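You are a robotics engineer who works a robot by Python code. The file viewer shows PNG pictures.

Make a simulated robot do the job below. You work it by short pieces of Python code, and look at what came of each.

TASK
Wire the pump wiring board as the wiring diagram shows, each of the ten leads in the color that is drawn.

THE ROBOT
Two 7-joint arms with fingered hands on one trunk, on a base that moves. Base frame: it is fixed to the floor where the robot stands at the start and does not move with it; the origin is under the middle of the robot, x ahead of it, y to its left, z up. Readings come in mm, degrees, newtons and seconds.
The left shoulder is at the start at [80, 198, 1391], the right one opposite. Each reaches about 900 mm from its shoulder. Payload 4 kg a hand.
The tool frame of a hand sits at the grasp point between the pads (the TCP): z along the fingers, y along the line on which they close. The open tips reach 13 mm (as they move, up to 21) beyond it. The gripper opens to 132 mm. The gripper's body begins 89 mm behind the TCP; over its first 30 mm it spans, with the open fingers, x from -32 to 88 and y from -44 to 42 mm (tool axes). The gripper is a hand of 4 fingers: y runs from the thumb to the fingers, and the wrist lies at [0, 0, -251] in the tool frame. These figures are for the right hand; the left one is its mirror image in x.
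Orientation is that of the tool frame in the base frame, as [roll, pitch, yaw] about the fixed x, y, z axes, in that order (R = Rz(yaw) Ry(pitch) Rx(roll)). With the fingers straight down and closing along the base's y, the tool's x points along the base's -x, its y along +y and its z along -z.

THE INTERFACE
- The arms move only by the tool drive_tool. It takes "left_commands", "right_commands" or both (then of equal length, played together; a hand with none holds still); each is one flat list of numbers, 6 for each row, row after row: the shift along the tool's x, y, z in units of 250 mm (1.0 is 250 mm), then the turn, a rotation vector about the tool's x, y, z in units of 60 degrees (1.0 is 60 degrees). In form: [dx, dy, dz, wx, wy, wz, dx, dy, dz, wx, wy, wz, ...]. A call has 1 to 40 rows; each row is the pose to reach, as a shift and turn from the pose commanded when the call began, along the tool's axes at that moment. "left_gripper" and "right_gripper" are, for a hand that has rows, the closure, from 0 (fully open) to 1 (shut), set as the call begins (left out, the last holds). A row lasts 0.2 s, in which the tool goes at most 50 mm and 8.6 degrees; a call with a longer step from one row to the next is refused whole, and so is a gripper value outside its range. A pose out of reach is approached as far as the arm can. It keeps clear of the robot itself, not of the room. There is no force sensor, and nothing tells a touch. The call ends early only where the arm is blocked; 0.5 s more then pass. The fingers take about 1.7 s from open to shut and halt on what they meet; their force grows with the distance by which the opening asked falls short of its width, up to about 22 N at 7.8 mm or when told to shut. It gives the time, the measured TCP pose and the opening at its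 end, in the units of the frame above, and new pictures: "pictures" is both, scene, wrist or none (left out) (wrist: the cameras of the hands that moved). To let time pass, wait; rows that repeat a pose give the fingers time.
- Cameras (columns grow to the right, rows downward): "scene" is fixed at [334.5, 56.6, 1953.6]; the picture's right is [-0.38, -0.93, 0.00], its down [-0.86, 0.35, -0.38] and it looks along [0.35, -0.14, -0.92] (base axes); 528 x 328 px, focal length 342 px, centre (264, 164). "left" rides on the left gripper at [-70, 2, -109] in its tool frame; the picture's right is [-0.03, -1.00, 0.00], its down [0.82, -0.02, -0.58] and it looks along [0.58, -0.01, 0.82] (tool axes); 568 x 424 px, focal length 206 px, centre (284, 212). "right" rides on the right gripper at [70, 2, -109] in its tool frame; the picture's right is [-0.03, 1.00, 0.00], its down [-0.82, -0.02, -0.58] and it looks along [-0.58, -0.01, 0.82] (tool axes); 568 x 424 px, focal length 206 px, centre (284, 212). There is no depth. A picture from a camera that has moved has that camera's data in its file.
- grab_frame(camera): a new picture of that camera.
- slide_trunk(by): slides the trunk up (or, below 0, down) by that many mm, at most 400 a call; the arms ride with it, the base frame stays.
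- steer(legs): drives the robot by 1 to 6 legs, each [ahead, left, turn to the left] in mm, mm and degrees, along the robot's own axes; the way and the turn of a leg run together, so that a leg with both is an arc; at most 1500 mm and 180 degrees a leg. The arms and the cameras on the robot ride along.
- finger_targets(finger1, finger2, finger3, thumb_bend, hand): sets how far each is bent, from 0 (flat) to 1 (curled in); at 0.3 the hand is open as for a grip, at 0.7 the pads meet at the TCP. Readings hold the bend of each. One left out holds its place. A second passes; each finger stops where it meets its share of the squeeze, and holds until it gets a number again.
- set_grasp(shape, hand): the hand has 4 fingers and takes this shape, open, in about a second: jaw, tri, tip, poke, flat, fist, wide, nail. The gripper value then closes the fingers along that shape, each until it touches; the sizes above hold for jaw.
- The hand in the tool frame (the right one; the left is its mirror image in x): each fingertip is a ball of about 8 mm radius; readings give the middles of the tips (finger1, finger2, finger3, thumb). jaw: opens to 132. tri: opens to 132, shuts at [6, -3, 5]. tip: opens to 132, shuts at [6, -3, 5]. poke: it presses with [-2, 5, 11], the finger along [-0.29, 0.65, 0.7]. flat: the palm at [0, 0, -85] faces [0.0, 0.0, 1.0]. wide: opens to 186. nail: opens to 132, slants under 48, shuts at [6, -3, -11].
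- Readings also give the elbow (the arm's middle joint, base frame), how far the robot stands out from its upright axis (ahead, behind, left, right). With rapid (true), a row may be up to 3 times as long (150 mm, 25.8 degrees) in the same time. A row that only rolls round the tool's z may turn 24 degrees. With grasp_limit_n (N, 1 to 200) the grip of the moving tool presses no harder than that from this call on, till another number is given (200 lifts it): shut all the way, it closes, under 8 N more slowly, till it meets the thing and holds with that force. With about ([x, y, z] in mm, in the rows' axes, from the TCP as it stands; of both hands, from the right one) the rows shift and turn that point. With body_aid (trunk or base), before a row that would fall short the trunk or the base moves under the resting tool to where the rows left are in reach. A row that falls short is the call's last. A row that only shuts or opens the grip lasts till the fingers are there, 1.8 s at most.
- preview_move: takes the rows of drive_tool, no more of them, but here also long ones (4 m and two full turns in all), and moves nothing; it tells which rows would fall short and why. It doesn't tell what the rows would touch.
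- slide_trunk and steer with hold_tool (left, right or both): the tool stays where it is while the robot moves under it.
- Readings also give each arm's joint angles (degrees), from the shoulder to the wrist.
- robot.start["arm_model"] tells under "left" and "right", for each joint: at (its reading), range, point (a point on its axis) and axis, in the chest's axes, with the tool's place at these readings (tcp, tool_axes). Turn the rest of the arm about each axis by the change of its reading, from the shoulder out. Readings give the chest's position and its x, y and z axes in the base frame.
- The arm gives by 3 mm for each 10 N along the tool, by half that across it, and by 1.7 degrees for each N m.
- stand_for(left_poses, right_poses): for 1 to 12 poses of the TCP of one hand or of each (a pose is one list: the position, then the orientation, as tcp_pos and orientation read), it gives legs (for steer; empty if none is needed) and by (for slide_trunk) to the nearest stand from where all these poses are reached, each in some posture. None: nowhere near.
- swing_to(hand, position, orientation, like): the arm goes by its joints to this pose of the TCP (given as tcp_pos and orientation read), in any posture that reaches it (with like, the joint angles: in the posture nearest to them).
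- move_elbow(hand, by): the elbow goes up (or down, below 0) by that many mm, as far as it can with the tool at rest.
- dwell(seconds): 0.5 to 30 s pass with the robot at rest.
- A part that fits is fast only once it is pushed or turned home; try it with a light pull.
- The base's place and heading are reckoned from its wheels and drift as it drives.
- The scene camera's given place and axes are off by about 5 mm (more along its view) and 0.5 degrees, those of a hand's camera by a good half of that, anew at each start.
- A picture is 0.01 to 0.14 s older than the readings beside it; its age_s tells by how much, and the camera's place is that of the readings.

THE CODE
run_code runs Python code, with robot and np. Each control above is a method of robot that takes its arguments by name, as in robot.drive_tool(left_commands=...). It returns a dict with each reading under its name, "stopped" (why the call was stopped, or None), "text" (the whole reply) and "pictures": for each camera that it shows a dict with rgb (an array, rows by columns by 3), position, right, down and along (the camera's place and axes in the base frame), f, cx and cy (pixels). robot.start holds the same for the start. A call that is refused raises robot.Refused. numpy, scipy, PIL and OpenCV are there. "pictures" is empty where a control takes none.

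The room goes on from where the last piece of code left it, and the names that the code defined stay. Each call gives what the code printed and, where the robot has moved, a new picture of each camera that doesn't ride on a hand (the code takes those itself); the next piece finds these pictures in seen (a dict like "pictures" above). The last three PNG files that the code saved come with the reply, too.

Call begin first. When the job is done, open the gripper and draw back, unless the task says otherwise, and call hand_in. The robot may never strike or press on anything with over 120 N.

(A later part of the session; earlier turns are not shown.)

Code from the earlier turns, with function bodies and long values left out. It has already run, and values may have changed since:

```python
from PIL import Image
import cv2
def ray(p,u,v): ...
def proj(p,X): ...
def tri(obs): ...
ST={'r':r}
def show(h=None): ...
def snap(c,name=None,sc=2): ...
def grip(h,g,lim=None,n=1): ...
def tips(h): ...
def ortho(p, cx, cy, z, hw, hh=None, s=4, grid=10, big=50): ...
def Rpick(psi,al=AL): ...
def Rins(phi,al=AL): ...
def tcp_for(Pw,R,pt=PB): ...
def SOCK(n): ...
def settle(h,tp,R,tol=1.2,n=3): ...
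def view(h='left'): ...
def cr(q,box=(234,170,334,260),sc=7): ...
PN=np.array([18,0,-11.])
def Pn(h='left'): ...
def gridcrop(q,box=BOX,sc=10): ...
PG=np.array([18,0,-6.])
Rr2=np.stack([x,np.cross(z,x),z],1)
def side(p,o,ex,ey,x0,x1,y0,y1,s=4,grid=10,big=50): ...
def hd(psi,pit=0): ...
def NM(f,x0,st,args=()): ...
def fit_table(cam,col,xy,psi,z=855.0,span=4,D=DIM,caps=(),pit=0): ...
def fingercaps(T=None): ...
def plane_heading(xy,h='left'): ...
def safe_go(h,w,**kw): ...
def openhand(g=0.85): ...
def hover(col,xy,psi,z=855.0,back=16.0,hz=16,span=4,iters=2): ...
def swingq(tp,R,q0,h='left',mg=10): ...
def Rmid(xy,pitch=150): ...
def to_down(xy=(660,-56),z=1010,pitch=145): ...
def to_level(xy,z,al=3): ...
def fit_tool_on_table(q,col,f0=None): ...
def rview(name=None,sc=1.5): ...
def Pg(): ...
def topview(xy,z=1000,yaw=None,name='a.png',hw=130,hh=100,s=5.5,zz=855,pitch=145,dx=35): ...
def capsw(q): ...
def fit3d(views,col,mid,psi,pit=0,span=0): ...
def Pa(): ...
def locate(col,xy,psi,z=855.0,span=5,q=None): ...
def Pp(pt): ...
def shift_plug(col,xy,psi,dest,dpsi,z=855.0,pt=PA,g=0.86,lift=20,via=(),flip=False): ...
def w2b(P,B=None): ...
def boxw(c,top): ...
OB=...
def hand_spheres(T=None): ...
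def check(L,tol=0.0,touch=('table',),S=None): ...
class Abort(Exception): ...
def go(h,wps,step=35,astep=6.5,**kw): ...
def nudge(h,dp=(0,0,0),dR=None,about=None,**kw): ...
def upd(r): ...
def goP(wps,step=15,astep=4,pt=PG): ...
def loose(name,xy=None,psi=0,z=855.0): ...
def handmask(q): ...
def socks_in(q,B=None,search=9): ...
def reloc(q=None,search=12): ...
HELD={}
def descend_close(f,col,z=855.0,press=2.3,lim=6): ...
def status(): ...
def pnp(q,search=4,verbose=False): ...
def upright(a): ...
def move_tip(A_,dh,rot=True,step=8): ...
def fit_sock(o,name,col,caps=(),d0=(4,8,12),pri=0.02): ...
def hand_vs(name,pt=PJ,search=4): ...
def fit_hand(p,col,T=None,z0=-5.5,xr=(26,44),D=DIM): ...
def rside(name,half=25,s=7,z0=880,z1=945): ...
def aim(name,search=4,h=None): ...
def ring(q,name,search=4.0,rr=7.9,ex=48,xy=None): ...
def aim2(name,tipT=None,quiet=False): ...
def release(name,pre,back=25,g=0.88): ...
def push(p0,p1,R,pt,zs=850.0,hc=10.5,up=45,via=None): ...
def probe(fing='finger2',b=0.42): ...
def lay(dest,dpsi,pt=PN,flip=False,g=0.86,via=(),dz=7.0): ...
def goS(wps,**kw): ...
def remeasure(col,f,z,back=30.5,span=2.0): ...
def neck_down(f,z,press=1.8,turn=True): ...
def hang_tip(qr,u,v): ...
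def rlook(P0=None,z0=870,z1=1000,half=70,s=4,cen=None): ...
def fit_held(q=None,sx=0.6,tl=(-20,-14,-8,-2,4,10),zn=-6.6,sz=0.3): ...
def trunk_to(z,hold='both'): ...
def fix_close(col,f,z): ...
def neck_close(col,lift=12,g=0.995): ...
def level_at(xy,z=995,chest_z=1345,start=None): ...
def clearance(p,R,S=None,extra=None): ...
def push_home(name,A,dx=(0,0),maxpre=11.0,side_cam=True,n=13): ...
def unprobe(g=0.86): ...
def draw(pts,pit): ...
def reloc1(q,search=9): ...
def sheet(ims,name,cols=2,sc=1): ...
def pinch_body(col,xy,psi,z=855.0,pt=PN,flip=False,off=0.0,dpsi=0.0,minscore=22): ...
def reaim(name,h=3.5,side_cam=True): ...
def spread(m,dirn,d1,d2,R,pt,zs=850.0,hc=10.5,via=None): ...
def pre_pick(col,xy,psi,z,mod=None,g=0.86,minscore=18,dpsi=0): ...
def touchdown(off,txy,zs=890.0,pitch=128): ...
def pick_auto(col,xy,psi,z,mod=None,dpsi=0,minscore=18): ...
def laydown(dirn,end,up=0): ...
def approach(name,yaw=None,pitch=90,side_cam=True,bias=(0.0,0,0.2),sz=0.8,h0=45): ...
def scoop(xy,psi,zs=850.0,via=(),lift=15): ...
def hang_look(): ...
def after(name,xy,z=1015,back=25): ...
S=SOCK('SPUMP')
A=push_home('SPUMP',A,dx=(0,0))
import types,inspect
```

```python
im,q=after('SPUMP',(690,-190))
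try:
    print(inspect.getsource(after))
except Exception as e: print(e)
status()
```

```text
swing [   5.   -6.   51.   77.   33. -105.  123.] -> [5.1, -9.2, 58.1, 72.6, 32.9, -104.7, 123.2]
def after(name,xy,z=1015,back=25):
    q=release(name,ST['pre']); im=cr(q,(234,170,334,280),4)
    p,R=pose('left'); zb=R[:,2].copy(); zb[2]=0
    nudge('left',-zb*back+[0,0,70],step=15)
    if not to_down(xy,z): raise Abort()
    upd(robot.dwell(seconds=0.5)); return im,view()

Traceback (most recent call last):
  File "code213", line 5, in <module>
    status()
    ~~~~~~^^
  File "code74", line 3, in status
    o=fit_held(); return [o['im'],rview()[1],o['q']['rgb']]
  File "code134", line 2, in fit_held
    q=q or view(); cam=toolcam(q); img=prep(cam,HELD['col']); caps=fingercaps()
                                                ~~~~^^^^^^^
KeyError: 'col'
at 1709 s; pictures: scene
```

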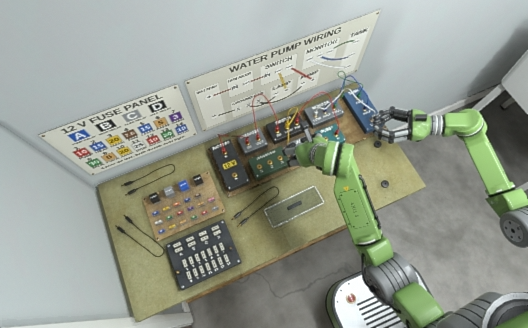

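```python
sheet([im,cv2.resize(q['rgb'],None,fx=2.4,fy=2.4,interpolation=cv2.INTER_CUBIC)],'a.png')
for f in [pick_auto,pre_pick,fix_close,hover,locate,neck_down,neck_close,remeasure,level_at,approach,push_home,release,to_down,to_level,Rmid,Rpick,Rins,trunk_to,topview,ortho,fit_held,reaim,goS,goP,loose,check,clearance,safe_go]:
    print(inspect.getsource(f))
```

```text
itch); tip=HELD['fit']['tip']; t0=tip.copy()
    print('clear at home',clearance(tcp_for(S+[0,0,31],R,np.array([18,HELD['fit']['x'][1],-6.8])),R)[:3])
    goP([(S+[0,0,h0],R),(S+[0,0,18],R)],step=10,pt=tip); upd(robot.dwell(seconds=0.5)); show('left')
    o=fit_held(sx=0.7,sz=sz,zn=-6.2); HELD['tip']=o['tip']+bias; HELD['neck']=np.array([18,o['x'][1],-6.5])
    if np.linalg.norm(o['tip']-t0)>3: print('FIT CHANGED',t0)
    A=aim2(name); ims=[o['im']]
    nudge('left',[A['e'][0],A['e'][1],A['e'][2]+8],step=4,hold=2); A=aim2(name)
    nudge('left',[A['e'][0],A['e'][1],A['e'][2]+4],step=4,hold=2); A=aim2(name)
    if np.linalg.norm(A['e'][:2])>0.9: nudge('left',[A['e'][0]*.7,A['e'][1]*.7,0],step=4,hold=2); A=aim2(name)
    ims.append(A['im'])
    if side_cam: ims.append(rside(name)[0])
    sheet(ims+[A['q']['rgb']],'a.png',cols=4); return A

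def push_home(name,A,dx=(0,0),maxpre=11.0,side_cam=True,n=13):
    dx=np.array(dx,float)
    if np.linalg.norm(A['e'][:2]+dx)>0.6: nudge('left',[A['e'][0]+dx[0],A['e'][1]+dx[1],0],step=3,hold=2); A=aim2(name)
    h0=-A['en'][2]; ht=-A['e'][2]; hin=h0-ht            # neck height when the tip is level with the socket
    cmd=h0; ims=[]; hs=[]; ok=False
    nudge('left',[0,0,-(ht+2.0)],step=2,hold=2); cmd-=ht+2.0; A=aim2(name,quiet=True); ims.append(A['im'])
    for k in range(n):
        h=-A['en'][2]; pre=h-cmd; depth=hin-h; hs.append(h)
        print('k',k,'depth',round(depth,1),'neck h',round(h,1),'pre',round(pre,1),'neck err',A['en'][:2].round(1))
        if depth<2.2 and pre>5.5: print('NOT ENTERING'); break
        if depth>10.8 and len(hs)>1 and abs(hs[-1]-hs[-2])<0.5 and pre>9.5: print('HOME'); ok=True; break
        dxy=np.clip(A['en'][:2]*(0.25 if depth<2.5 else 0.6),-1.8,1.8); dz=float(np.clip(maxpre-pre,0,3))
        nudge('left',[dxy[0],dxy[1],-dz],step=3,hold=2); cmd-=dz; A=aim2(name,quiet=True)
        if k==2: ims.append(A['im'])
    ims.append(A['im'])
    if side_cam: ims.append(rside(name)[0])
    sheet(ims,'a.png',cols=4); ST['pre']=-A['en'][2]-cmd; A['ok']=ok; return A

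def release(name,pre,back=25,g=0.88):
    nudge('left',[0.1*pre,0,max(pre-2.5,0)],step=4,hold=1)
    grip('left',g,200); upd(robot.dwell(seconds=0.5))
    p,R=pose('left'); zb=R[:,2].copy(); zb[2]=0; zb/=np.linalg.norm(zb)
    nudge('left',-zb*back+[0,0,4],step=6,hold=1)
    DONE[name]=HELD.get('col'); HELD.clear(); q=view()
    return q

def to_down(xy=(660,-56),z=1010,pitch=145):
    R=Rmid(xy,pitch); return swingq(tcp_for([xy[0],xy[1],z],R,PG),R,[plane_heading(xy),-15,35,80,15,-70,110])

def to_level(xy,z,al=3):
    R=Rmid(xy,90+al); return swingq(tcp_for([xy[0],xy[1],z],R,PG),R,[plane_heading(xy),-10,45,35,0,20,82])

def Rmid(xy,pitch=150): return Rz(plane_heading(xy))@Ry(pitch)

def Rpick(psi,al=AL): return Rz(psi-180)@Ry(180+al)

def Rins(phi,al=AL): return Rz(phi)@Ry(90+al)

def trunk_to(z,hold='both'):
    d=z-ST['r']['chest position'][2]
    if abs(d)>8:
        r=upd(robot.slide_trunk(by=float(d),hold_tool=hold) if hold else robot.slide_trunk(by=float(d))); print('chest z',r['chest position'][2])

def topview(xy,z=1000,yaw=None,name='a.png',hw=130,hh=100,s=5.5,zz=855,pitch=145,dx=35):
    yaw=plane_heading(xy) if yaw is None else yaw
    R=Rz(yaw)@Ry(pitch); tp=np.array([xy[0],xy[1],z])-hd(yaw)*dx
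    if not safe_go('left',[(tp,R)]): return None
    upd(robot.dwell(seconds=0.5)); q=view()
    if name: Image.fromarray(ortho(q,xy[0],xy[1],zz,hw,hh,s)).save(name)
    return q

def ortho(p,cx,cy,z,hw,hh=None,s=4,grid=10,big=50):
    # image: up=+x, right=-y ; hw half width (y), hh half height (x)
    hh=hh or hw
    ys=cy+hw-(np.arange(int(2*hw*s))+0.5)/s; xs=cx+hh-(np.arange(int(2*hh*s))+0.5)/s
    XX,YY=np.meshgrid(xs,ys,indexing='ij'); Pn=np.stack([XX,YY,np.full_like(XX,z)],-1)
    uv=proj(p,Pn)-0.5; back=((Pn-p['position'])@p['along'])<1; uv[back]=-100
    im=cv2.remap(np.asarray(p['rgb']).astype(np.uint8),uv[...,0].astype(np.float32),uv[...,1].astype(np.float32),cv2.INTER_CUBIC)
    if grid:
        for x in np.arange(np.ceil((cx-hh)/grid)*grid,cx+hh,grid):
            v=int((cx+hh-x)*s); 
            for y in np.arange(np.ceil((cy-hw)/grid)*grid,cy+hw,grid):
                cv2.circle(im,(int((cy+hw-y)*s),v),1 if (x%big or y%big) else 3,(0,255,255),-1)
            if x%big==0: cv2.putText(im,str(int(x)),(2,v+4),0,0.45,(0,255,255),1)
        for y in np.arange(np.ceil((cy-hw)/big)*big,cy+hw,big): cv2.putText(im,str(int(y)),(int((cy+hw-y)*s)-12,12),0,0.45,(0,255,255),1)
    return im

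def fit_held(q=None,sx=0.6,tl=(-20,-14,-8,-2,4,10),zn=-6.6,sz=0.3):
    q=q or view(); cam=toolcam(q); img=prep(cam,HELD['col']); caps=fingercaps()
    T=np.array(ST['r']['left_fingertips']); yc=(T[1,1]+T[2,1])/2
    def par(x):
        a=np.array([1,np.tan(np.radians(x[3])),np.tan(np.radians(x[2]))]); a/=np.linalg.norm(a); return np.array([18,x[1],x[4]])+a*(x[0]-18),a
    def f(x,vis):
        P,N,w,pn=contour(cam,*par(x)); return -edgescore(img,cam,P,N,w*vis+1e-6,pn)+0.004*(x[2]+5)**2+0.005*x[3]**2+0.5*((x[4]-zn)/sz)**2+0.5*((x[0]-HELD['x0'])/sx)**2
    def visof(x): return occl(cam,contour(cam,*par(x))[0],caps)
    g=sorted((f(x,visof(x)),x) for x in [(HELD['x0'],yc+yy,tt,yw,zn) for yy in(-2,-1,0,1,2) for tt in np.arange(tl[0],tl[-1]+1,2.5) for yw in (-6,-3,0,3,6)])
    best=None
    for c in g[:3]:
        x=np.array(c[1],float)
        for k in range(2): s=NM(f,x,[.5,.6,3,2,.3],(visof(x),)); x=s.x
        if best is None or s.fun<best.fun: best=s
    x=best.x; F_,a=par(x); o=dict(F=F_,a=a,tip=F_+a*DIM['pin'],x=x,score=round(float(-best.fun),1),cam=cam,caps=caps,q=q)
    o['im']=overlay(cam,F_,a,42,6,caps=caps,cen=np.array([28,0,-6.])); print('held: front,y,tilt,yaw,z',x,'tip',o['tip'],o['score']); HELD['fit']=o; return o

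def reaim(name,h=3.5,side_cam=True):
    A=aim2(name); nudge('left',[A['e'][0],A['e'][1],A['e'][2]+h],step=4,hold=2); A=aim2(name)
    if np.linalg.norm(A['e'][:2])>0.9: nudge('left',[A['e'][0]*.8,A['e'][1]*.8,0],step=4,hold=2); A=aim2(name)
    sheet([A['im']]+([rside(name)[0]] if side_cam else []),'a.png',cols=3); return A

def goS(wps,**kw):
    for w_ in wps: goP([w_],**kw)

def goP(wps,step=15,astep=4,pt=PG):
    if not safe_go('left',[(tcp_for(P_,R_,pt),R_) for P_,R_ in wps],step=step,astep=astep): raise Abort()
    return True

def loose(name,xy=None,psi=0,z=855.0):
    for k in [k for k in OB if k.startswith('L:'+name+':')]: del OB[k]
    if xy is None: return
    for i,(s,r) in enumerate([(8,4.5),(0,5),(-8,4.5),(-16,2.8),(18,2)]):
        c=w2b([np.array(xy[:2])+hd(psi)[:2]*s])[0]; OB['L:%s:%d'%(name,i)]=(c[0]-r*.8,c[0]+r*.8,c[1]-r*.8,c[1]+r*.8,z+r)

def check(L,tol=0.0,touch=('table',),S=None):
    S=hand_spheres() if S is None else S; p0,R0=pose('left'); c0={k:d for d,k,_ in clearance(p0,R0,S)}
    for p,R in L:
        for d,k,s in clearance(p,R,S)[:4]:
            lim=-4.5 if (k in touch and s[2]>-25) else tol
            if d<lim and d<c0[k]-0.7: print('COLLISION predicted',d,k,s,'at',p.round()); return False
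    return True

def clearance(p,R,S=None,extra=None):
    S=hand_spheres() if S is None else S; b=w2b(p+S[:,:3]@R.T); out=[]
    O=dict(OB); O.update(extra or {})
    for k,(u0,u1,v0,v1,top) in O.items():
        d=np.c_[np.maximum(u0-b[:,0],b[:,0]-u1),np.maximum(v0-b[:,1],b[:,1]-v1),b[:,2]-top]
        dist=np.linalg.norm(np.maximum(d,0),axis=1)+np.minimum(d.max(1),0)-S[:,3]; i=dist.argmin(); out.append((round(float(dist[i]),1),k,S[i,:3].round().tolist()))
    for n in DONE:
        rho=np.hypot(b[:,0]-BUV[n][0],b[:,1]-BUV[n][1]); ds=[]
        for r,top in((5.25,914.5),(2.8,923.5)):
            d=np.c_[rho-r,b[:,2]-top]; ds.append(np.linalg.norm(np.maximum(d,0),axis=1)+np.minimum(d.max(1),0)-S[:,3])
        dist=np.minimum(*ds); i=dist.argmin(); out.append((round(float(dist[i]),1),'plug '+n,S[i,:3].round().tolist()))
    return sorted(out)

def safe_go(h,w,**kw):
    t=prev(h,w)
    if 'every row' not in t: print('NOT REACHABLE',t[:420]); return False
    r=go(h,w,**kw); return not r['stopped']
at 1709 s; pictures: a.png
```

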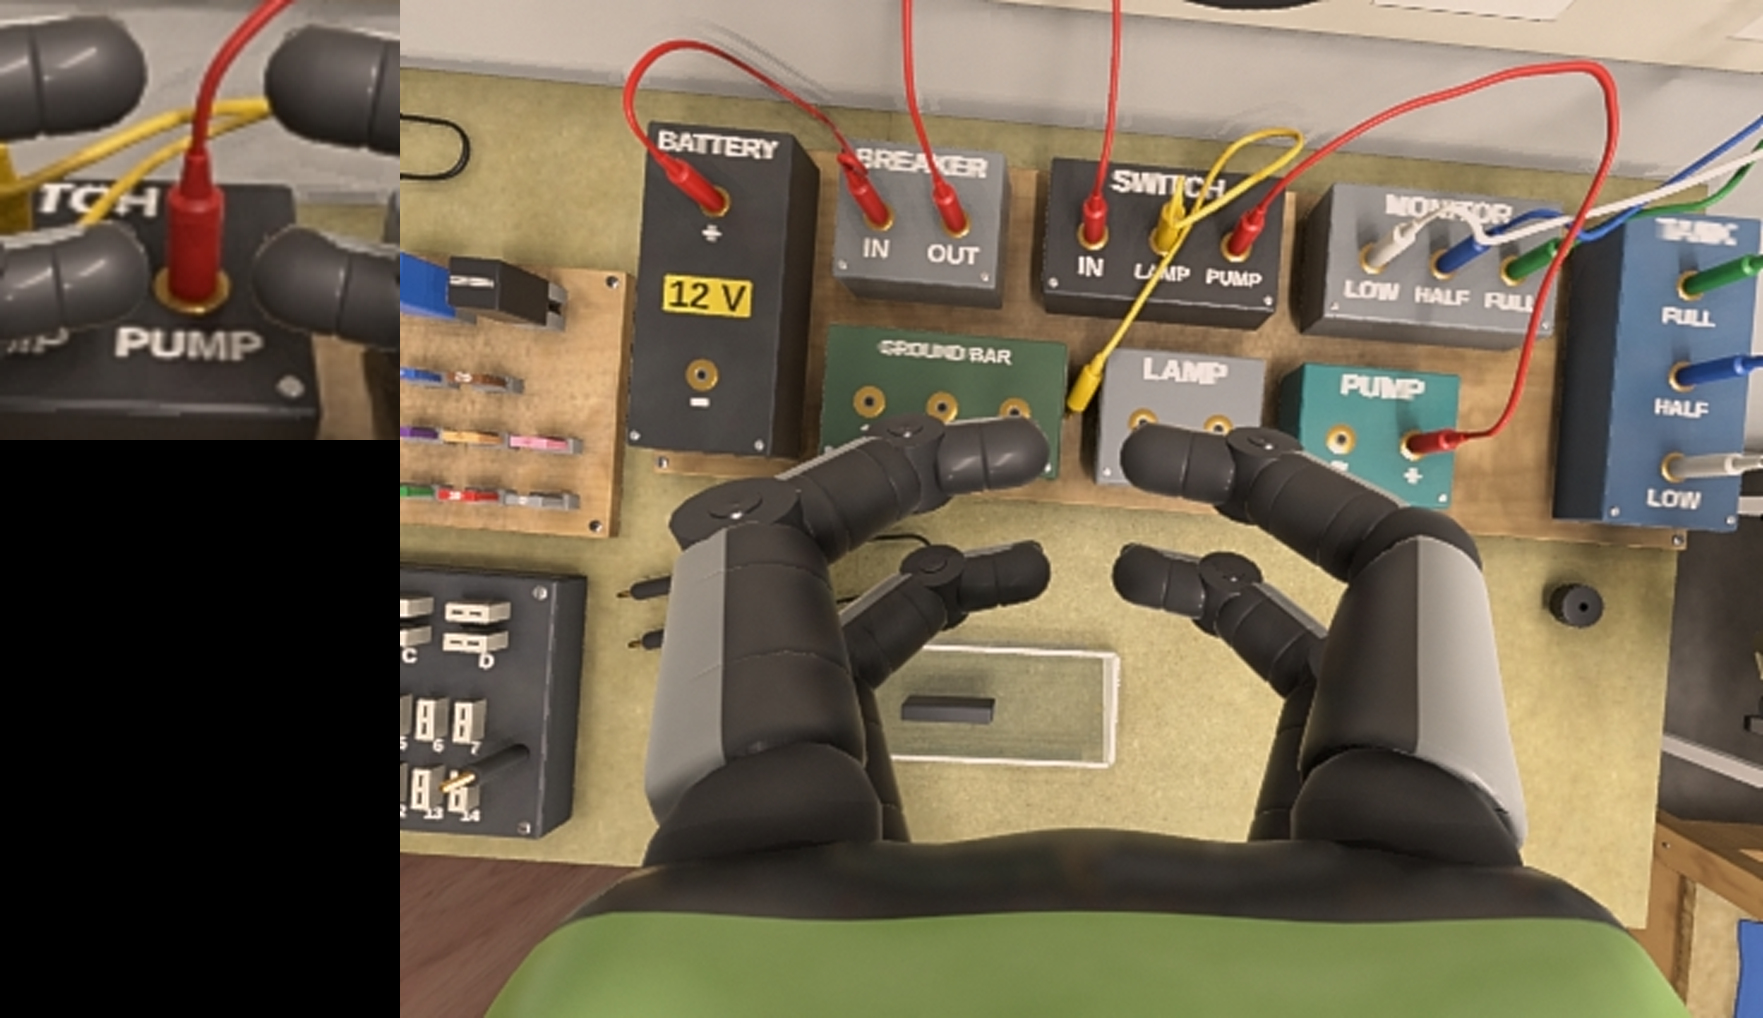

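```python
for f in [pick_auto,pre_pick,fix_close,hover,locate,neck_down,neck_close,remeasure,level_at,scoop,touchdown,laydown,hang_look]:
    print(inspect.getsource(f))
o=snap('right') 
print(type(o))
```

```text
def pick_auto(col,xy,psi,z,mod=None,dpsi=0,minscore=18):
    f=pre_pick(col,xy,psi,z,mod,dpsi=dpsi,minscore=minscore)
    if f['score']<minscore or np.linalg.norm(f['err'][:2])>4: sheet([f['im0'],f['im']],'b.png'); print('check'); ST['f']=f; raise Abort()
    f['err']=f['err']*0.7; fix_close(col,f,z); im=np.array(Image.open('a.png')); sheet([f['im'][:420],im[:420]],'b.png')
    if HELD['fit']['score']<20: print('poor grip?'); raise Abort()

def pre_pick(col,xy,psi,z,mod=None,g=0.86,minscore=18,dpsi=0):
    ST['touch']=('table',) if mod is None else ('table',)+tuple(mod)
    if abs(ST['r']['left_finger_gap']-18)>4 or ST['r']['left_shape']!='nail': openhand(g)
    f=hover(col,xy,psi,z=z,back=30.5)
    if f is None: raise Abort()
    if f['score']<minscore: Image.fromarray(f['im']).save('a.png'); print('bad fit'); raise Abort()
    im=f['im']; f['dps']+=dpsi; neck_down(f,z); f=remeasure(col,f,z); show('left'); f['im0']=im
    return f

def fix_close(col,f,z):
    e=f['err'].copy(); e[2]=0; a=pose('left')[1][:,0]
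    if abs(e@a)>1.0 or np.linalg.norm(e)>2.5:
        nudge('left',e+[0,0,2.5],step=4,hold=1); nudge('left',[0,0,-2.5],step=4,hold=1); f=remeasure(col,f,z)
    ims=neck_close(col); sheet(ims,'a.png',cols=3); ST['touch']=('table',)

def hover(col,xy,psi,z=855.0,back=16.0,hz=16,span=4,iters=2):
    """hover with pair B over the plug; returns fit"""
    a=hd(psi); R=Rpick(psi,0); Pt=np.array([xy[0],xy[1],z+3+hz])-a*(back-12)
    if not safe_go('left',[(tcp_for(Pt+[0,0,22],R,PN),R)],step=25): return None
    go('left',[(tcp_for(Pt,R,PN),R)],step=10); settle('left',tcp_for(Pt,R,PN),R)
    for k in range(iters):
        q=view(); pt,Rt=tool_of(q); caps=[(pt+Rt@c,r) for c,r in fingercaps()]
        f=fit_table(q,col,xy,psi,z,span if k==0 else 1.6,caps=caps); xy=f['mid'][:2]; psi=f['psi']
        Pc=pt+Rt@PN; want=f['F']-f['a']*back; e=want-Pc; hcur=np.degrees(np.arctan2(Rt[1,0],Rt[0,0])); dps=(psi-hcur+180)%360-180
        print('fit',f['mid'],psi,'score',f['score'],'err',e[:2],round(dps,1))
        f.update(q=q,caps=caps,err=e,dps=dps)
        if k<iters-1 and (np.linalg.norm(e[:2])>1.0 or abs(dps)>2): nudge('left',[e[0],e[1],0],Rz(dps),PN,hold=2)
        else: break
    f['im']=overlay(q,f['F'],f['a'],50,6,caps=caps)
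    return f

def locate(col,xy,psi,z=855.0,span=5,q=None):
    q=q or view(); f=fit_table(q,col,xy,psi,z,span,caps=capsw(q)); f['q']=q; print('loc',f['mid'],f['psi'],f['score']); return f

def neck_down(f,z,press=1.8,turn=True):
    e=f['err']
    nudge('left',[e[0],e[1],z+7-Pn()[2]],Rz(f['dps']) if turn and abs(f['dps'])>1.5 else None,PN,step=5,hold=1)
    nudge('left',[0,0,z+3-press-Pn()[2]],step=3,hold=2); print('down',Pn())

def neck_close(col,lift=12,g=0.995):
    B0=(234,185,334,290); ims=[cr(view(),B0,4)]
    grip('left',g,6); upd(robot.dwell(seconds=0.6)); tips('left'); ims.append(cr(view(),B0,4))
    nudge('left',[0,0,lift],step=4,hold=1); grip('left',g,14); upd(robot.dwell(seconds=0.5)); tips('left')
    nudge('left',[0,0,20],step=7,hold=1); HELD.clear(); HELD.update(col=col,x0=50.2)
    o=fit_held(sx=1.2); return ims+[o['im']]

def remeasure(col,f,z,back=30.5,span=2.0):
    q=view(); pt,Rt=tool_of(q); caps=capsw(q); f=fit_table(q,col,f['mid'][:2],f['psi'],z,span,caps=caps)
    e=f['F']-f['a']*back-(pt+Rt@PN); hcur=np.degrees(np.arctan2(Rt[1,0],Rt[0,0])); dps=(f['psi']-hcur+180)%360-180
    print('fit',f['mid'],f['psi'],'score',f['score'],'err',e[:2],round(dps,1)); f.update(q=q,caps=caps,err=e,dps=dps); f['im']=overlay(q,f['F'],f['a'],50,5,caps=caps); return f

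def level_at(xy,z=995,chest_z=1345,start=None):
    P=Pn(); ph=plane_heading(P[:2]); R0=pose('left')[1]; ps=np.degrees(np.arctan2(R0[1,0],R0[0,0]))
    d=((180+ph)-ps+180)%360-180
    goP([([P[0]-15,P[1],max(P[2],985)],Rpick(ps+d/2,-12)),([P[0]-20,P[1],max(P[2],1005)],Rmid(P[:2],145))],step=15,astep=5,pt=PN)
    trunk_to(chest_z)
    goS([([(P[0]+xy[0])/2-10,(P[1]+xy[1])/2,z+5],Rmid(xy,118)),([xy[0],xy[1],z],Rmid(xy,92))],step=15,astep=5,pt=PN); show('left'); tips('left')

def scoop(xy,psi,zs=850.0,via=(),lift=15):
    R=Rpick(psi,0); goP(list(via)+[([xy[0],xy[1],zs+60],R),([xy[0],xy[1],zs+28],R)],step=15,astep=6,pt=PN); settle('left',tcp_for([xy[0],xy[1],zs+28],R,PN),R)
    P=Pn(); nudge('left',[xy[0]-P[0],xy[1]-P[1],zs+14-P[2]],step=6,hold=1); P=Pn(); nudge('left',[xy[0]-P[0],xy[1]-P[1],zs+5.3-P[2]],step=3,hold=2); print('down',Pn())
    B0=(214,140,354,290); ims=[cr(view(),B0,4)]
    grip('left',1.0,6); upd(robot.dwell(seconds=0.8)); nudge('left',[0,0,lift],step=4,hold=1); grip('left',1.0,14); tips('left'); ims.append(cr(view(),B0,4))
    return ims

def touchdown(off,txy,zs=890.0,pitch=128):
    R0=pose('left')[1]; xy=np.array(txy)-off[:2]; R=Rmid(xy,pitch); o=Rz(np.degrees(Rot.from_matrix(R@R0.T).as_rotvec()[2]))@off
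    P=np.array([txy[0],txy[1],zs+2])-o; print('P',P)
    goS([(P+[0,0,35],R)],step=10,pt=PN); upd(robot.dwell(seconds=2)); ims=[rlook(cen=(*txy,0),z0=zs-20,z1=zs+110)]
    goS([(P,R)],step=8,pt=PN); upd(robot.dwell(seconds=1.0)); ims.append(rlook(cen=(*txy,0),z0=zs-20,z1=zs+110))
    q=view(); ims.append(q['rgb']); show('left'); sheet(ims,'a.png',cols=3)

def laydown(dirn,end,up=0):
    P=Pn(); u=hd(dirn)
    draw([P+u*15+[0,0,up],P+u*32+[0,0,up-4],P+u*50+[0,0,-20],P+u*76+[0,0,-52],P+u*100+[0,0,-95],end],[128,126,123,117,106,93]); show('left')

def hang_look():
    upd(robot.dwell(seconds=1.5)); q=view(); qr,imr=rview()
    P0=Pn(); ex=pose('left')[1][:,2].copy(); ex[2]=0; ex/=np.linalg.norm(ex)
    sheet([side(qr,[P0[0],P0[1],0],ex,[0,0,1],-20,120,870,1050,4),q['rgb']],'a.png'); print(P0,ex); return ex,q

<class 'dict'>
at 1709 s; pictures: none, as the robot has not moved
```

```python
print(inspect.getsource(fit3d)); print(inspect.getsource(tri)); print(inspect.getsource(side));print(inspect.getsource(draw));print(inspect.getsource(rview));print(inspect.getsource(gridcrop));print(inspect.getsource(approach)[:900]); print(PN,PG)
print({k:np.round(v,0).tolist() for k,v in OB.items() if not k.startswith('L:')})
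q1=q
qr,imr=rview()
q2=topview((765,-175),z=975,name=None,dx=30)
sheet([gridcrop(q1,(250,110,330,190),8),cv2.resize(q2['rgb'],None,fx=2,fy=2,interpolation=cv2.INTER_CUBIC),imr],'a.png',cols=2)
```

```text
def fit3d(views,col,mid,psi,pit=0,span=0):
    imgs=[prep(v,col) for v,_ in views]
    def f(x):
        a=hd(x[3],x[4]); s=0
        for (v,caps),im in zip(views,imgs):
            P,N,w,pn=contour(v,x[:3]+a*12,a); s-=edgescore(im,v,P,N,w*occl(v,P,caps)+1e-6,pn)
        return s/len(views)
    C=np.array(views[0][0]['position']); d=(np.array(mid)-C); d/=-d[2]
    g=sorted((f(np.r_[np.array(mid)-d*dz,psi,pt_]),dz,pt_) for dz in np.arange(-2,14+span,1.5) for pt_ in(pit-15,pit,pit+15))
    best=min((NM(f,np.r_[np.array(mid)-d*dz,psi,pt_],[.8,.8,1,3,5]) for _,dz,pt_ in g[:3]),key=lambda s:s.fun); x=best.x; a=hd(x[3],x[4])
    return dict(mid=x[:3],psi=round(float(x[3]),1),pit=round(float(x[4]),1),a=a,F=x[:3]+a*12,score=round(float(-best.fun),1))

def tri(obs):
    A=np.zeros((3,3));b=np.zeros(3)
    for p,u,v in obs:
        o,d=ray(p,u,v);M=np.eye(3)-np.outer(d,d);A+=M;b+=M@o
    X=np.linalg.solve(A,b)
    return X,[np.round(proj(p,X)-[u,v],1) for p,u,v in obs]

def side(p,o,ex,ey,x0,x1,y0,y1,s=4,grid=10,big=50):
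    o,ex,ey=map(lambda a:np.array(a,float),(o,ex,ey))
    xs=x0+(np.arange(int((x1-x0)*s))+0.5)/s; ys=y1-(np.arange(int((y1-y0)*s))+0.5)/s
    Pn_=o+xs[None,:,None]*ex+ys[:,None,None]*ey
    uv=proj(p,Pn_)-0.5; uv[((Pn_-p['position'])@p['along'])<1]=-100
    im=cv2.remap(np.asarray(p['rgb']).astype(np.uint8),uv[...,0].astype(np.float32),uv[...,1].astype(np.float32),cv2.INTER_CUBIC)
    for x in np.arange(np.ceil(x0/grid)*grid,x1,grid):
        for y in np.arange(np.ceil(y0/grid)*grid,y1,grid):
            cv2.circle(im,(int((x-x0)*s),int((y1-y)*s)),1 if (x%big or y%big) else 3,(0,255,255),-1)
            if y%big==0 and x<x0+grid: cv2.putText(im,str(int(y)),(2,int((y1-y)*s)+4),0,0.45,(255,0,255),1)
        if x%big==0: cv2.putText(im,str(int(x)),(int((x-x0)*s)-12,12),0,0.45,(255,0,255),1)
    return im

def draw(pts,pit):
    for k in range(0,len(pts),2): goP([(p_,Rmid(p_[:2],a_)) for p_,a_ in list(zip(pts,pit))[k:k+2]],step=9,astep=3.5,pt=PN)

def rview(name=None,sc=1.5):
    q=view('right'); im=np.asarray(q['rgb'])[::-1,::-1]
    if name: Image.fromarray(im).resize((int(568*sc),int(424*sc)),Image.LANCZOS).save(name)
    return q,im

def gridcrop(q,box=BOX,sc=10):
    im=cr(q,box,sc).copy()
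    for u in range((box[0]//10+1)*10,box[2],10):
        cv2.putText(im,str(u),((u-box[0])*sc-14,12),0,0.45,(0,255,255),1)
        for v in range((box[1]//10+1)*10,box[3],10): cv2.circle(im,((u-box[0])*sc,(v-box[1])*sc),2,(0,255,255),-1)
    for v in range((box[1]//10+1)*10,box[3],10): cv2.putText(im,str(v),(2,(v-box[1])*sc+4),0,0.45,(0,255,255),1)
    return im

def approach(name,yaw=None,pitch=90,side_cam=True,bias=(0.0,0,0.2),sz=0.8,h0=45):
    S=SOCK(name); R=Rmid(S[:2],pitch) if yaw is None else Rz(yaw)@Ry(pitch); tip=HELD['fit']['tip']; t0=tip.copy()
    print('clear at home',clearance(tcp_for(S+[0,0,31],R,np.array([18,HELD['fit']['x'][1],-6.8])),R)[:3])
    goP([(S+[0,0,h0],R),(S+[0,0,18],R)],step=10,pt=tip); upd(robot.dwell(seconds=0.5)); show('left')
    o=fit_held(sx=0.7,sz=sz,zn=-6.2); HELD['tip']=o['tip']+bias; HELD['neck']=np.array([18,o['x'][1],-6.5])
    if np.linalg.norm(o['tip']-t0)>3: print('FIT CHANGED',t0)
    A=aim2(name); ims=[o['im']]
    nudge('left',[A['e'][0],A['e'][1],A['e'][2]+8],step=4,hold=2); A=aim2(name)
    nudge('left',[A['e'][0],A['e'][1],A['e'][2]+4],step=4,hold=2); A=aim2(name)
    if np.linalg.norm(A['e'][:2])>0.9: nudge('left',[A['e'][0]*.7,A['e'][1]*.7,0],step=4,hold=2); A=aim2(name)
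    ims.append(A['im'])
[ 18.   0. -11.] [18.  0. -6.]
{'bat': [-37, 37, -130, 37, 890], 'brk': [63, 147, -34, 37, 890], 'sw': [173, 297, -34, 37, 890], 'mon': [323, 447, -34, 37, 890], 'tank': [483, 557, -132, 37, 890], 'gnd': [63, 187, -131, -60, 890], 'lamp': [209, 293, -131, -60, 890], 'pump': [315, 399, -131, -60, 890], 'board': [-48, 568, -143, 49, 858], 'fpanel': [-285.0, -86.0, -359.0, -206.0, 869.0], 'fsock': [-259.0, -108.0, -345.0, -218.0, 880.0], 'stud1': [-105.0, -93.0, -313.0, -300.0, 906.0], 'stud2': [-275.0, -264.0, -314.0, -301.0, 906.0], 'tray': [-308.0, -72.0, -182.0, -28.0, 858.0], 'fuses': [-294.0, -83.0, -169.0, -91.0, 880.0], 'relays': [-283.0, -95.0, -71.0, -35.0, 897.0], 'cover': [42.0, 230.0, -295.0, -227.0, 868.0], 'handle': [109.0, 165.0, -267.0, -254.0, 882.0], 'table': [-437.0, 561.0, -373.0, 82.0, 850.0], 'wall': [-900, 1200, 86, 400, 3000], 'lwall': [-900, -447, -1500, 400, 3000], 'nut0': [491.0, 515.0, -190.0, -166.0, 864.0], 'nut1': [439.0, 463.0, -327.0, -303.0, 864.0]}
at 1711 s; pictures: scene, a.png
```

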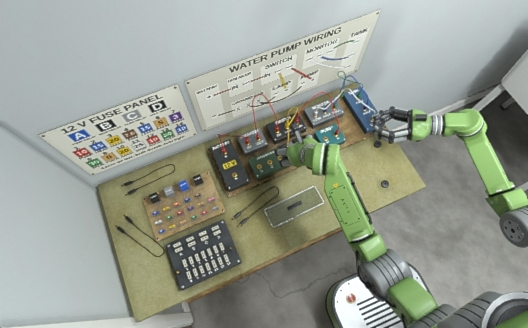

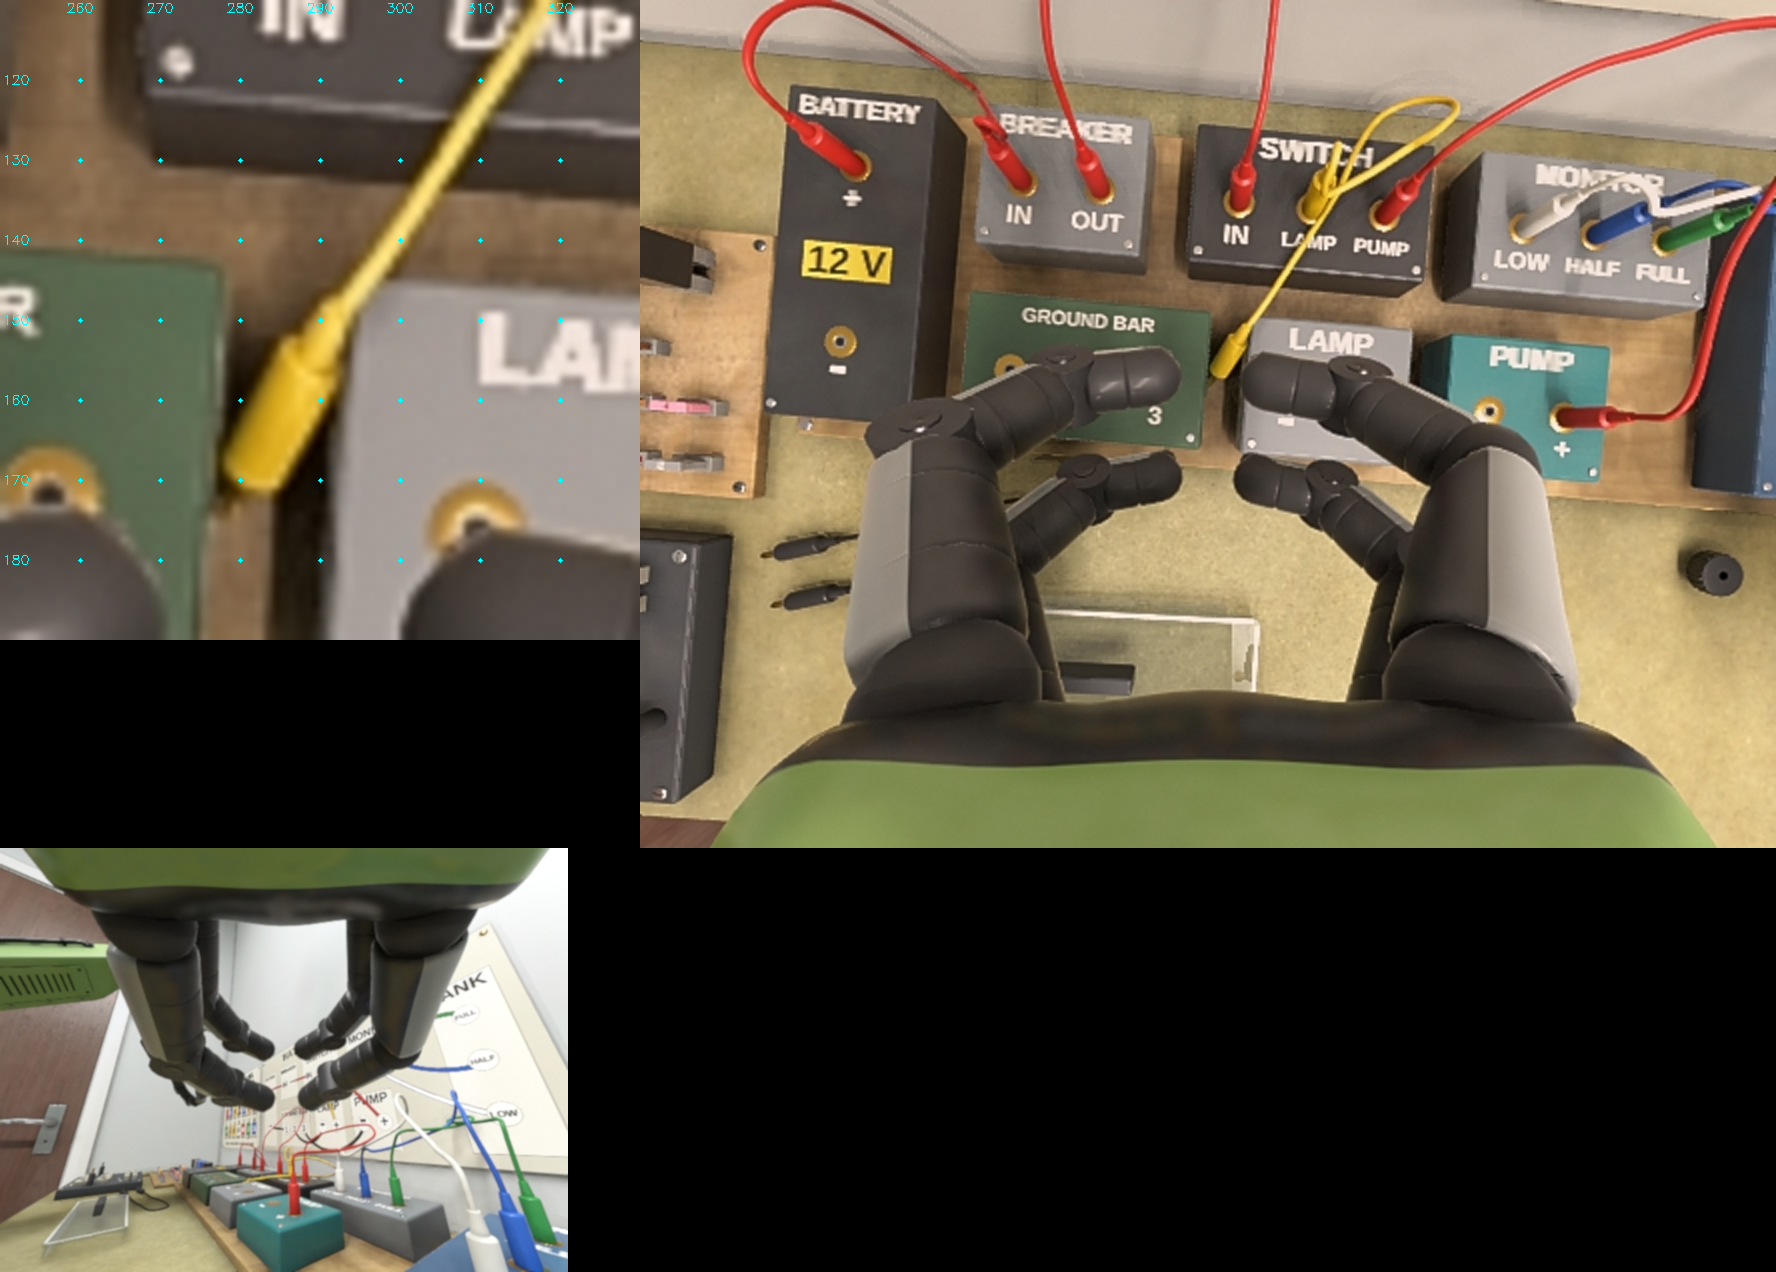

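```python
q3=topview((740,-130),z=975,name=None,dx=30)
q4=topview((735,-230),z=975,name=None,dx=30)
def cb(q,X,h=45,sc=7):
    u,v=proj(q,np.array(X,float)); u=int(u);v=int(v); return gridcrop(q,(u-h,v-h,u+h,v+h),sc)
X=(775,-183,890)
sheet([cb(q2,X),cb(q3,X),cb(q4,X),cb(qr,X,30,10)],'a.png',cols=3)
```

```text
at 1714 s; pictures: scene, a.png
```

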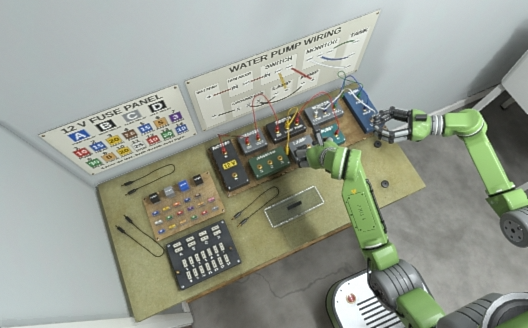

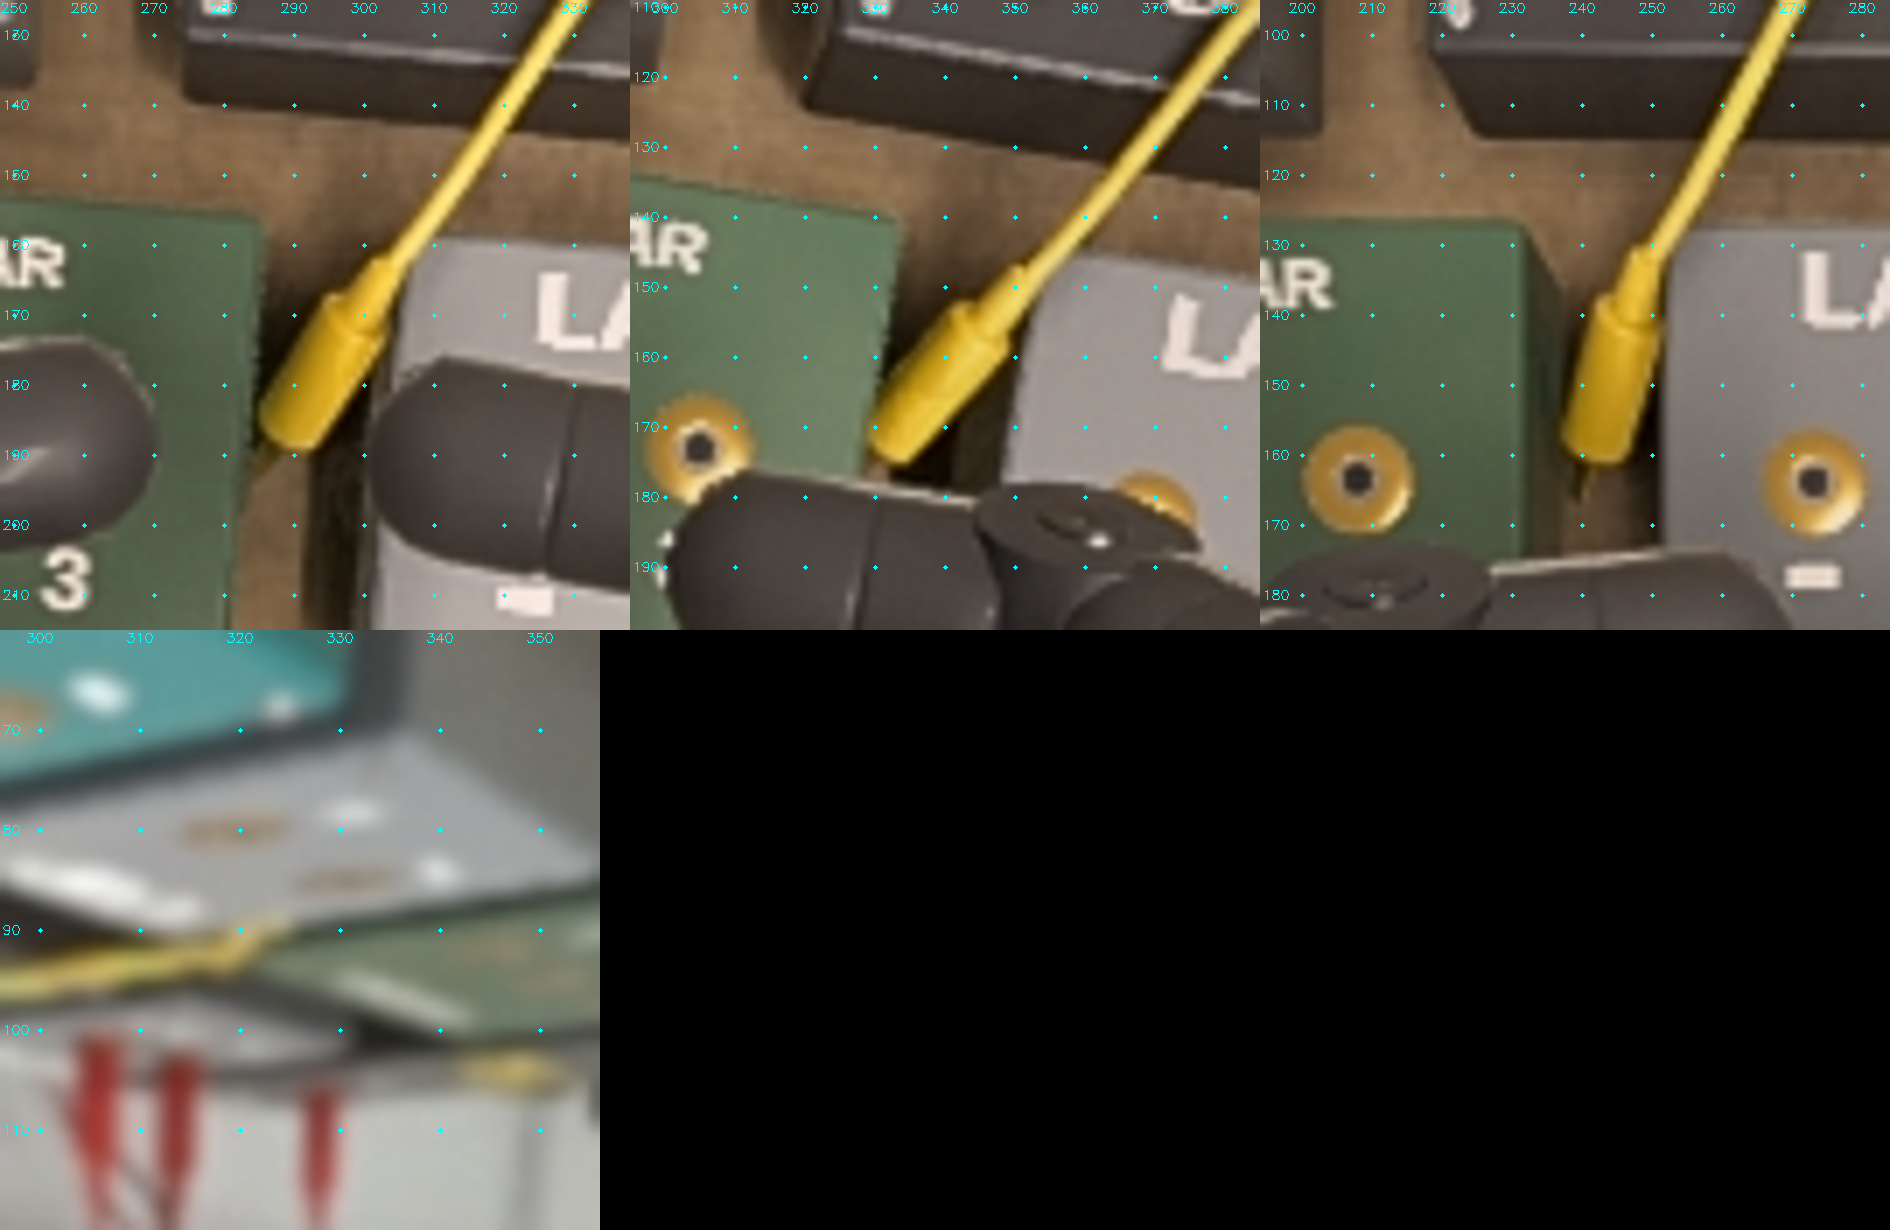

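```python
print('relief end',tri([(q2,303.5,163),(q3,351.5,148.5),(q4,249.5,131)]))
print('body back',tri([(q2,299,170.5),(q3,345.5,155.5),(q4,246.5,139.5)]))
print('body front',tri([(q2,289.3,186),(q3,332.7,172),(q4,242,158.5)]))
print('G3',tri([(q3,304.8,173),(q4,208,163.5)]),SOCK('G3'))
f=fit3d([(v,capsw(v)) for v in (q2,q3,q4)],'yellow',(760,-181,880),153,pit=0) 
print(f); print(hd(0,20))
```

```text
relief end (array([ 783.53, -192.98,  891.36]), [array([ 0.6, -0.2]), array([-0. , -0.7]), array([-0.3,  0.9])])
body back (array([ 776.26, -189.5 ,  886.99]), [array([ 0.5, -0.3]), array([-0. , -0.4]), array([-0.3,  0.7])])
body front (array([ 760.19, -182.45,  871.47]), [array([1. , 0.4]), array([-0.5, -0.7]), array([-0.4,  0.3])])
G3 (array([ 748.83, -151.03,  889.01]), [array([ 0.1, -0.4]), array([-0. ,  0.4])]) [ 748.64 -149.51  890.  ]
{'mid': array([ 767.38, -186.17,  883.72]), 'psi': 156.9, 'pit': -30.7, 'a': array([-0.79,  0.34, -0.51]), 'F': array([ 757.88, -182.11,  877.6 ]), 'score': 28.1}
[0.94 0.   0.34]
at 1714 s; pictures: none, as the robot has not moved
```

```python
def cordpt(qa,pa,qb,l1,l2):
    o,d=ray(qa,*pa); ob,d1=ray(qb,*l1); _,d2=ray(qb,*l2); n=np.cross(d1,d2); t=((ob-o)@n)/(d@n); return o+t*d
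for pa in [(358,140.5),(370,127),(380,115)]: print(cordpt(q3,pa,q4,(255,121),(269,97)))
trunk_to(1300)
openhand(0.86)
for al in (-10,-20,-30):
    R=Rpick(155,al); print(al,clearance(tcp_for([795,-199,896],R,PN),R)[:4])
tips('left'); show('left')
```

```text
[ 791.46 -197.4   893.53]
[ 806.76 -206.07  895.24]
[ 820.73 -213.48  895.43]
chest z 1301.9
-10 [(-9.6, 'plug SIN', [-18.0, 38.0, -20.0]), (-2.3, 'lamp', [18.0, -17.0, -11.0]), (3.1, 'sw', [18.0, 18.0, -10.0]), (10.6, 'plug SLAMP', [-18.0, 17.0, -11.0])]
-20 [(-5.8, 'plug SIN', [-18.0, 38.0, -20.0]), (-2.3, 'lamp', [18.0, -17.0, -11.0]), (3.0, 'sw', [18.0, 18.0, -10.0]), (12.0, 'plug SLAMP', [-18.0, 17.0, -11.0])]
-30 [(-2.3, 'lamp', [18.0, -17.0, -11.0]), (-0.0, 'plug SIN', [-18.0, 38.0, -20.0]), (2.8, 'sw', [18.0, 18.0, -10.0]), (12.3, 'gnd', [18.0, 28.0, -15.0])]
nail 17.8 [0.7, 0.7, 0.7, 0.54] [[-17.6, 17.2, -11.0], [17.7, 18.2, -9.7], [17.8, -17.0, -10.7], [-18.8, -16.8, -11.5]]
left [705.9, -229.1, 975.9] [-179.5, 35.3, -178.7] gap 17.8 J [0.9, -9.7, 57.3, 74.7, 33.5, -105.2, 123.4] elb [281.5, -236.5, 1049.6]
at 1716 s; pictures: scene
```

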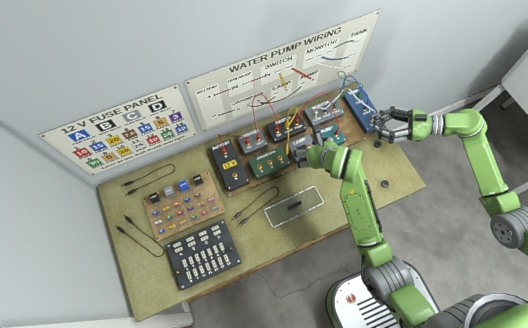

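```python
for ps in (160,168,176):
  for al in (-15,-25):
    R=Rpick(ps,al); print(ps,al,clearance(tcp_for([790.5,-197,896],R,PN),R)[:3])
ST['touch']=('table','lamp','gnd','sw')
R=Rpick(168,-22)
goP([([770,-205,965],R),([784,-197,925],R)],step=12,pt=PN); settle('left',tcp_for([784,-197,925],R,PN),R)
q=view(); show('left')
im=cv2.resize(q['rgb'],None,fx=3,fy=3,interpolation=cv2.INTER_CUBIC)
for X in [(791.5,-197.4,893.5),(783.5,-193,891.4),SOCK('L-'),SOCK('G3')]:
    u,v=proj(q,np.array(X)); cv2.drawMarker(im,(int(u*3),int(v*3)),(255,0,255),0,8,1)
Image.fromarray(im[:900,300:1400]).save('a.png')
```

```text
160 -15 [(-2.3, 'lamp', [18.0, -17.0, -11.0]), (0.1, 'plug SIN', [-18.0, 38.0, -20.0]), (6.0, 'gnd', [18.0, 18.0, -10.0])]
160 -25 [(-2.3, 'lamp', [18.0, -17.0, -11.0]), (4.4, 'plug SIN', [-18.0, 27.0, -15.0]), (6.2, 'gnd', [18.0, 18.0, -10.0])]
168 -15 [(-2.3, 'lamp', [18.0, -17.0, -11.0]), (3.8, 'gnd', [18.0, 18.0, -10.0]), (4.1, 'plug SIN', [-18.0, 27.0, -15.0])]
168 -25 [(-2.3, 'lamp', [18.0, -17.0, -11.0]), (4.0, 'gnd', [18.0, 18.0, -10.0]), (6.9, 'plug SIN', [-18.0, 27.0, -15.0])]
176 -15 [(-2.2, 'lamp', [18.0, -17.0, -11.0]), (2.0, 'gnd', [18.0, 18.0, -10.0]), (7.3, 'sw', [-18.0, 17.0, -11.0])]
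176 -25 [(-2.1, 'lamp', [18.0, -17.0, -11.0]), (2.1, 'gnd', [18.0, 28.0, -15.0]), (9.5, 'plug SIN', [-18.0, 17.0, -11.0])]
left [804.4, -201.5, 921.2] [179.8, 21.8, 167.7] gap 18.1 J [5.7, 28.1, 36.8, 39.6, 37.4, -100.5, 103.5] elb [408.1, -212.2, 1116.1]
at 1719 s; pictures: scene, a.png
```

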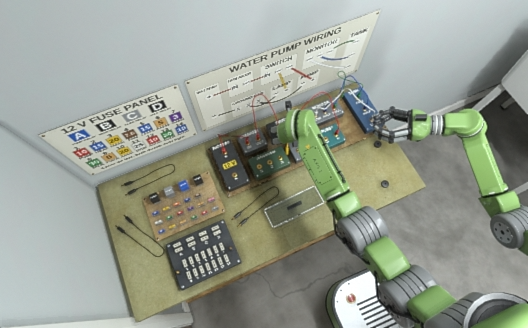

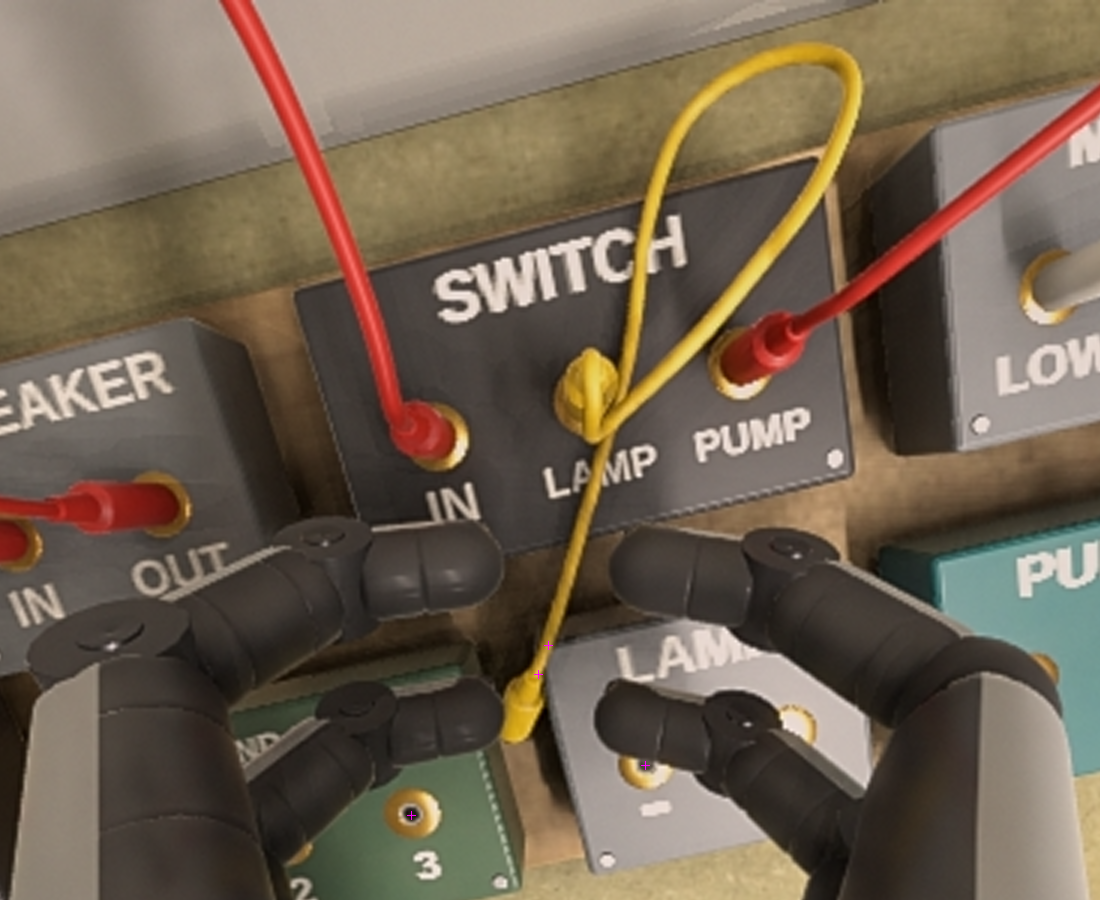

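```python
P=Pn(); nudge('left',[789.5-P[0],-196.5-P[1],905-P[2]],step=6,hold=1); P=Pn(); nudge('left',[789.5-P[0],-196.5-P[1],895.8-P[2]],step=3,hold=2); print(Pn())
B0=(214,140,354,290); ims=[cr(view(),B0,4)]
grip('left',1.0,6); upd(robot.dwell(seconds=0.8)); tips('left'); ims.append(cr(view(),B0,4))
nudge('left',[-3,2,14],step=4,hold=1); grip('left',1.0,14); tips('left'); ims.append(cr(view(),B0,4))
ims.append(rlook(cen=(775,-190,0),z0=870,z1=960,half=60,s=5))
sheet(ims,'a.png',cols=3)
```

```text
[ 788.47 -196.71  897.89]
nail 0.1 [0.75, 0.73, 0.77, 0.83] [[-18.2, 4.4, -9.4], [18.1, 10.1, -9.1], [18.6, -3.1, -10.9], [-19.2, -5.4, -9.0]]
nail 0.1 [0.75, 0.73, 0.77, 0.84] [[-18.2, 4.4, -9.4], [18.1, 10.1, -9.1], [18.6, -3.1, -10.9], [-19.2, -5.4, -9.0]]
at 1728 s; pictures: scene, a.png
```

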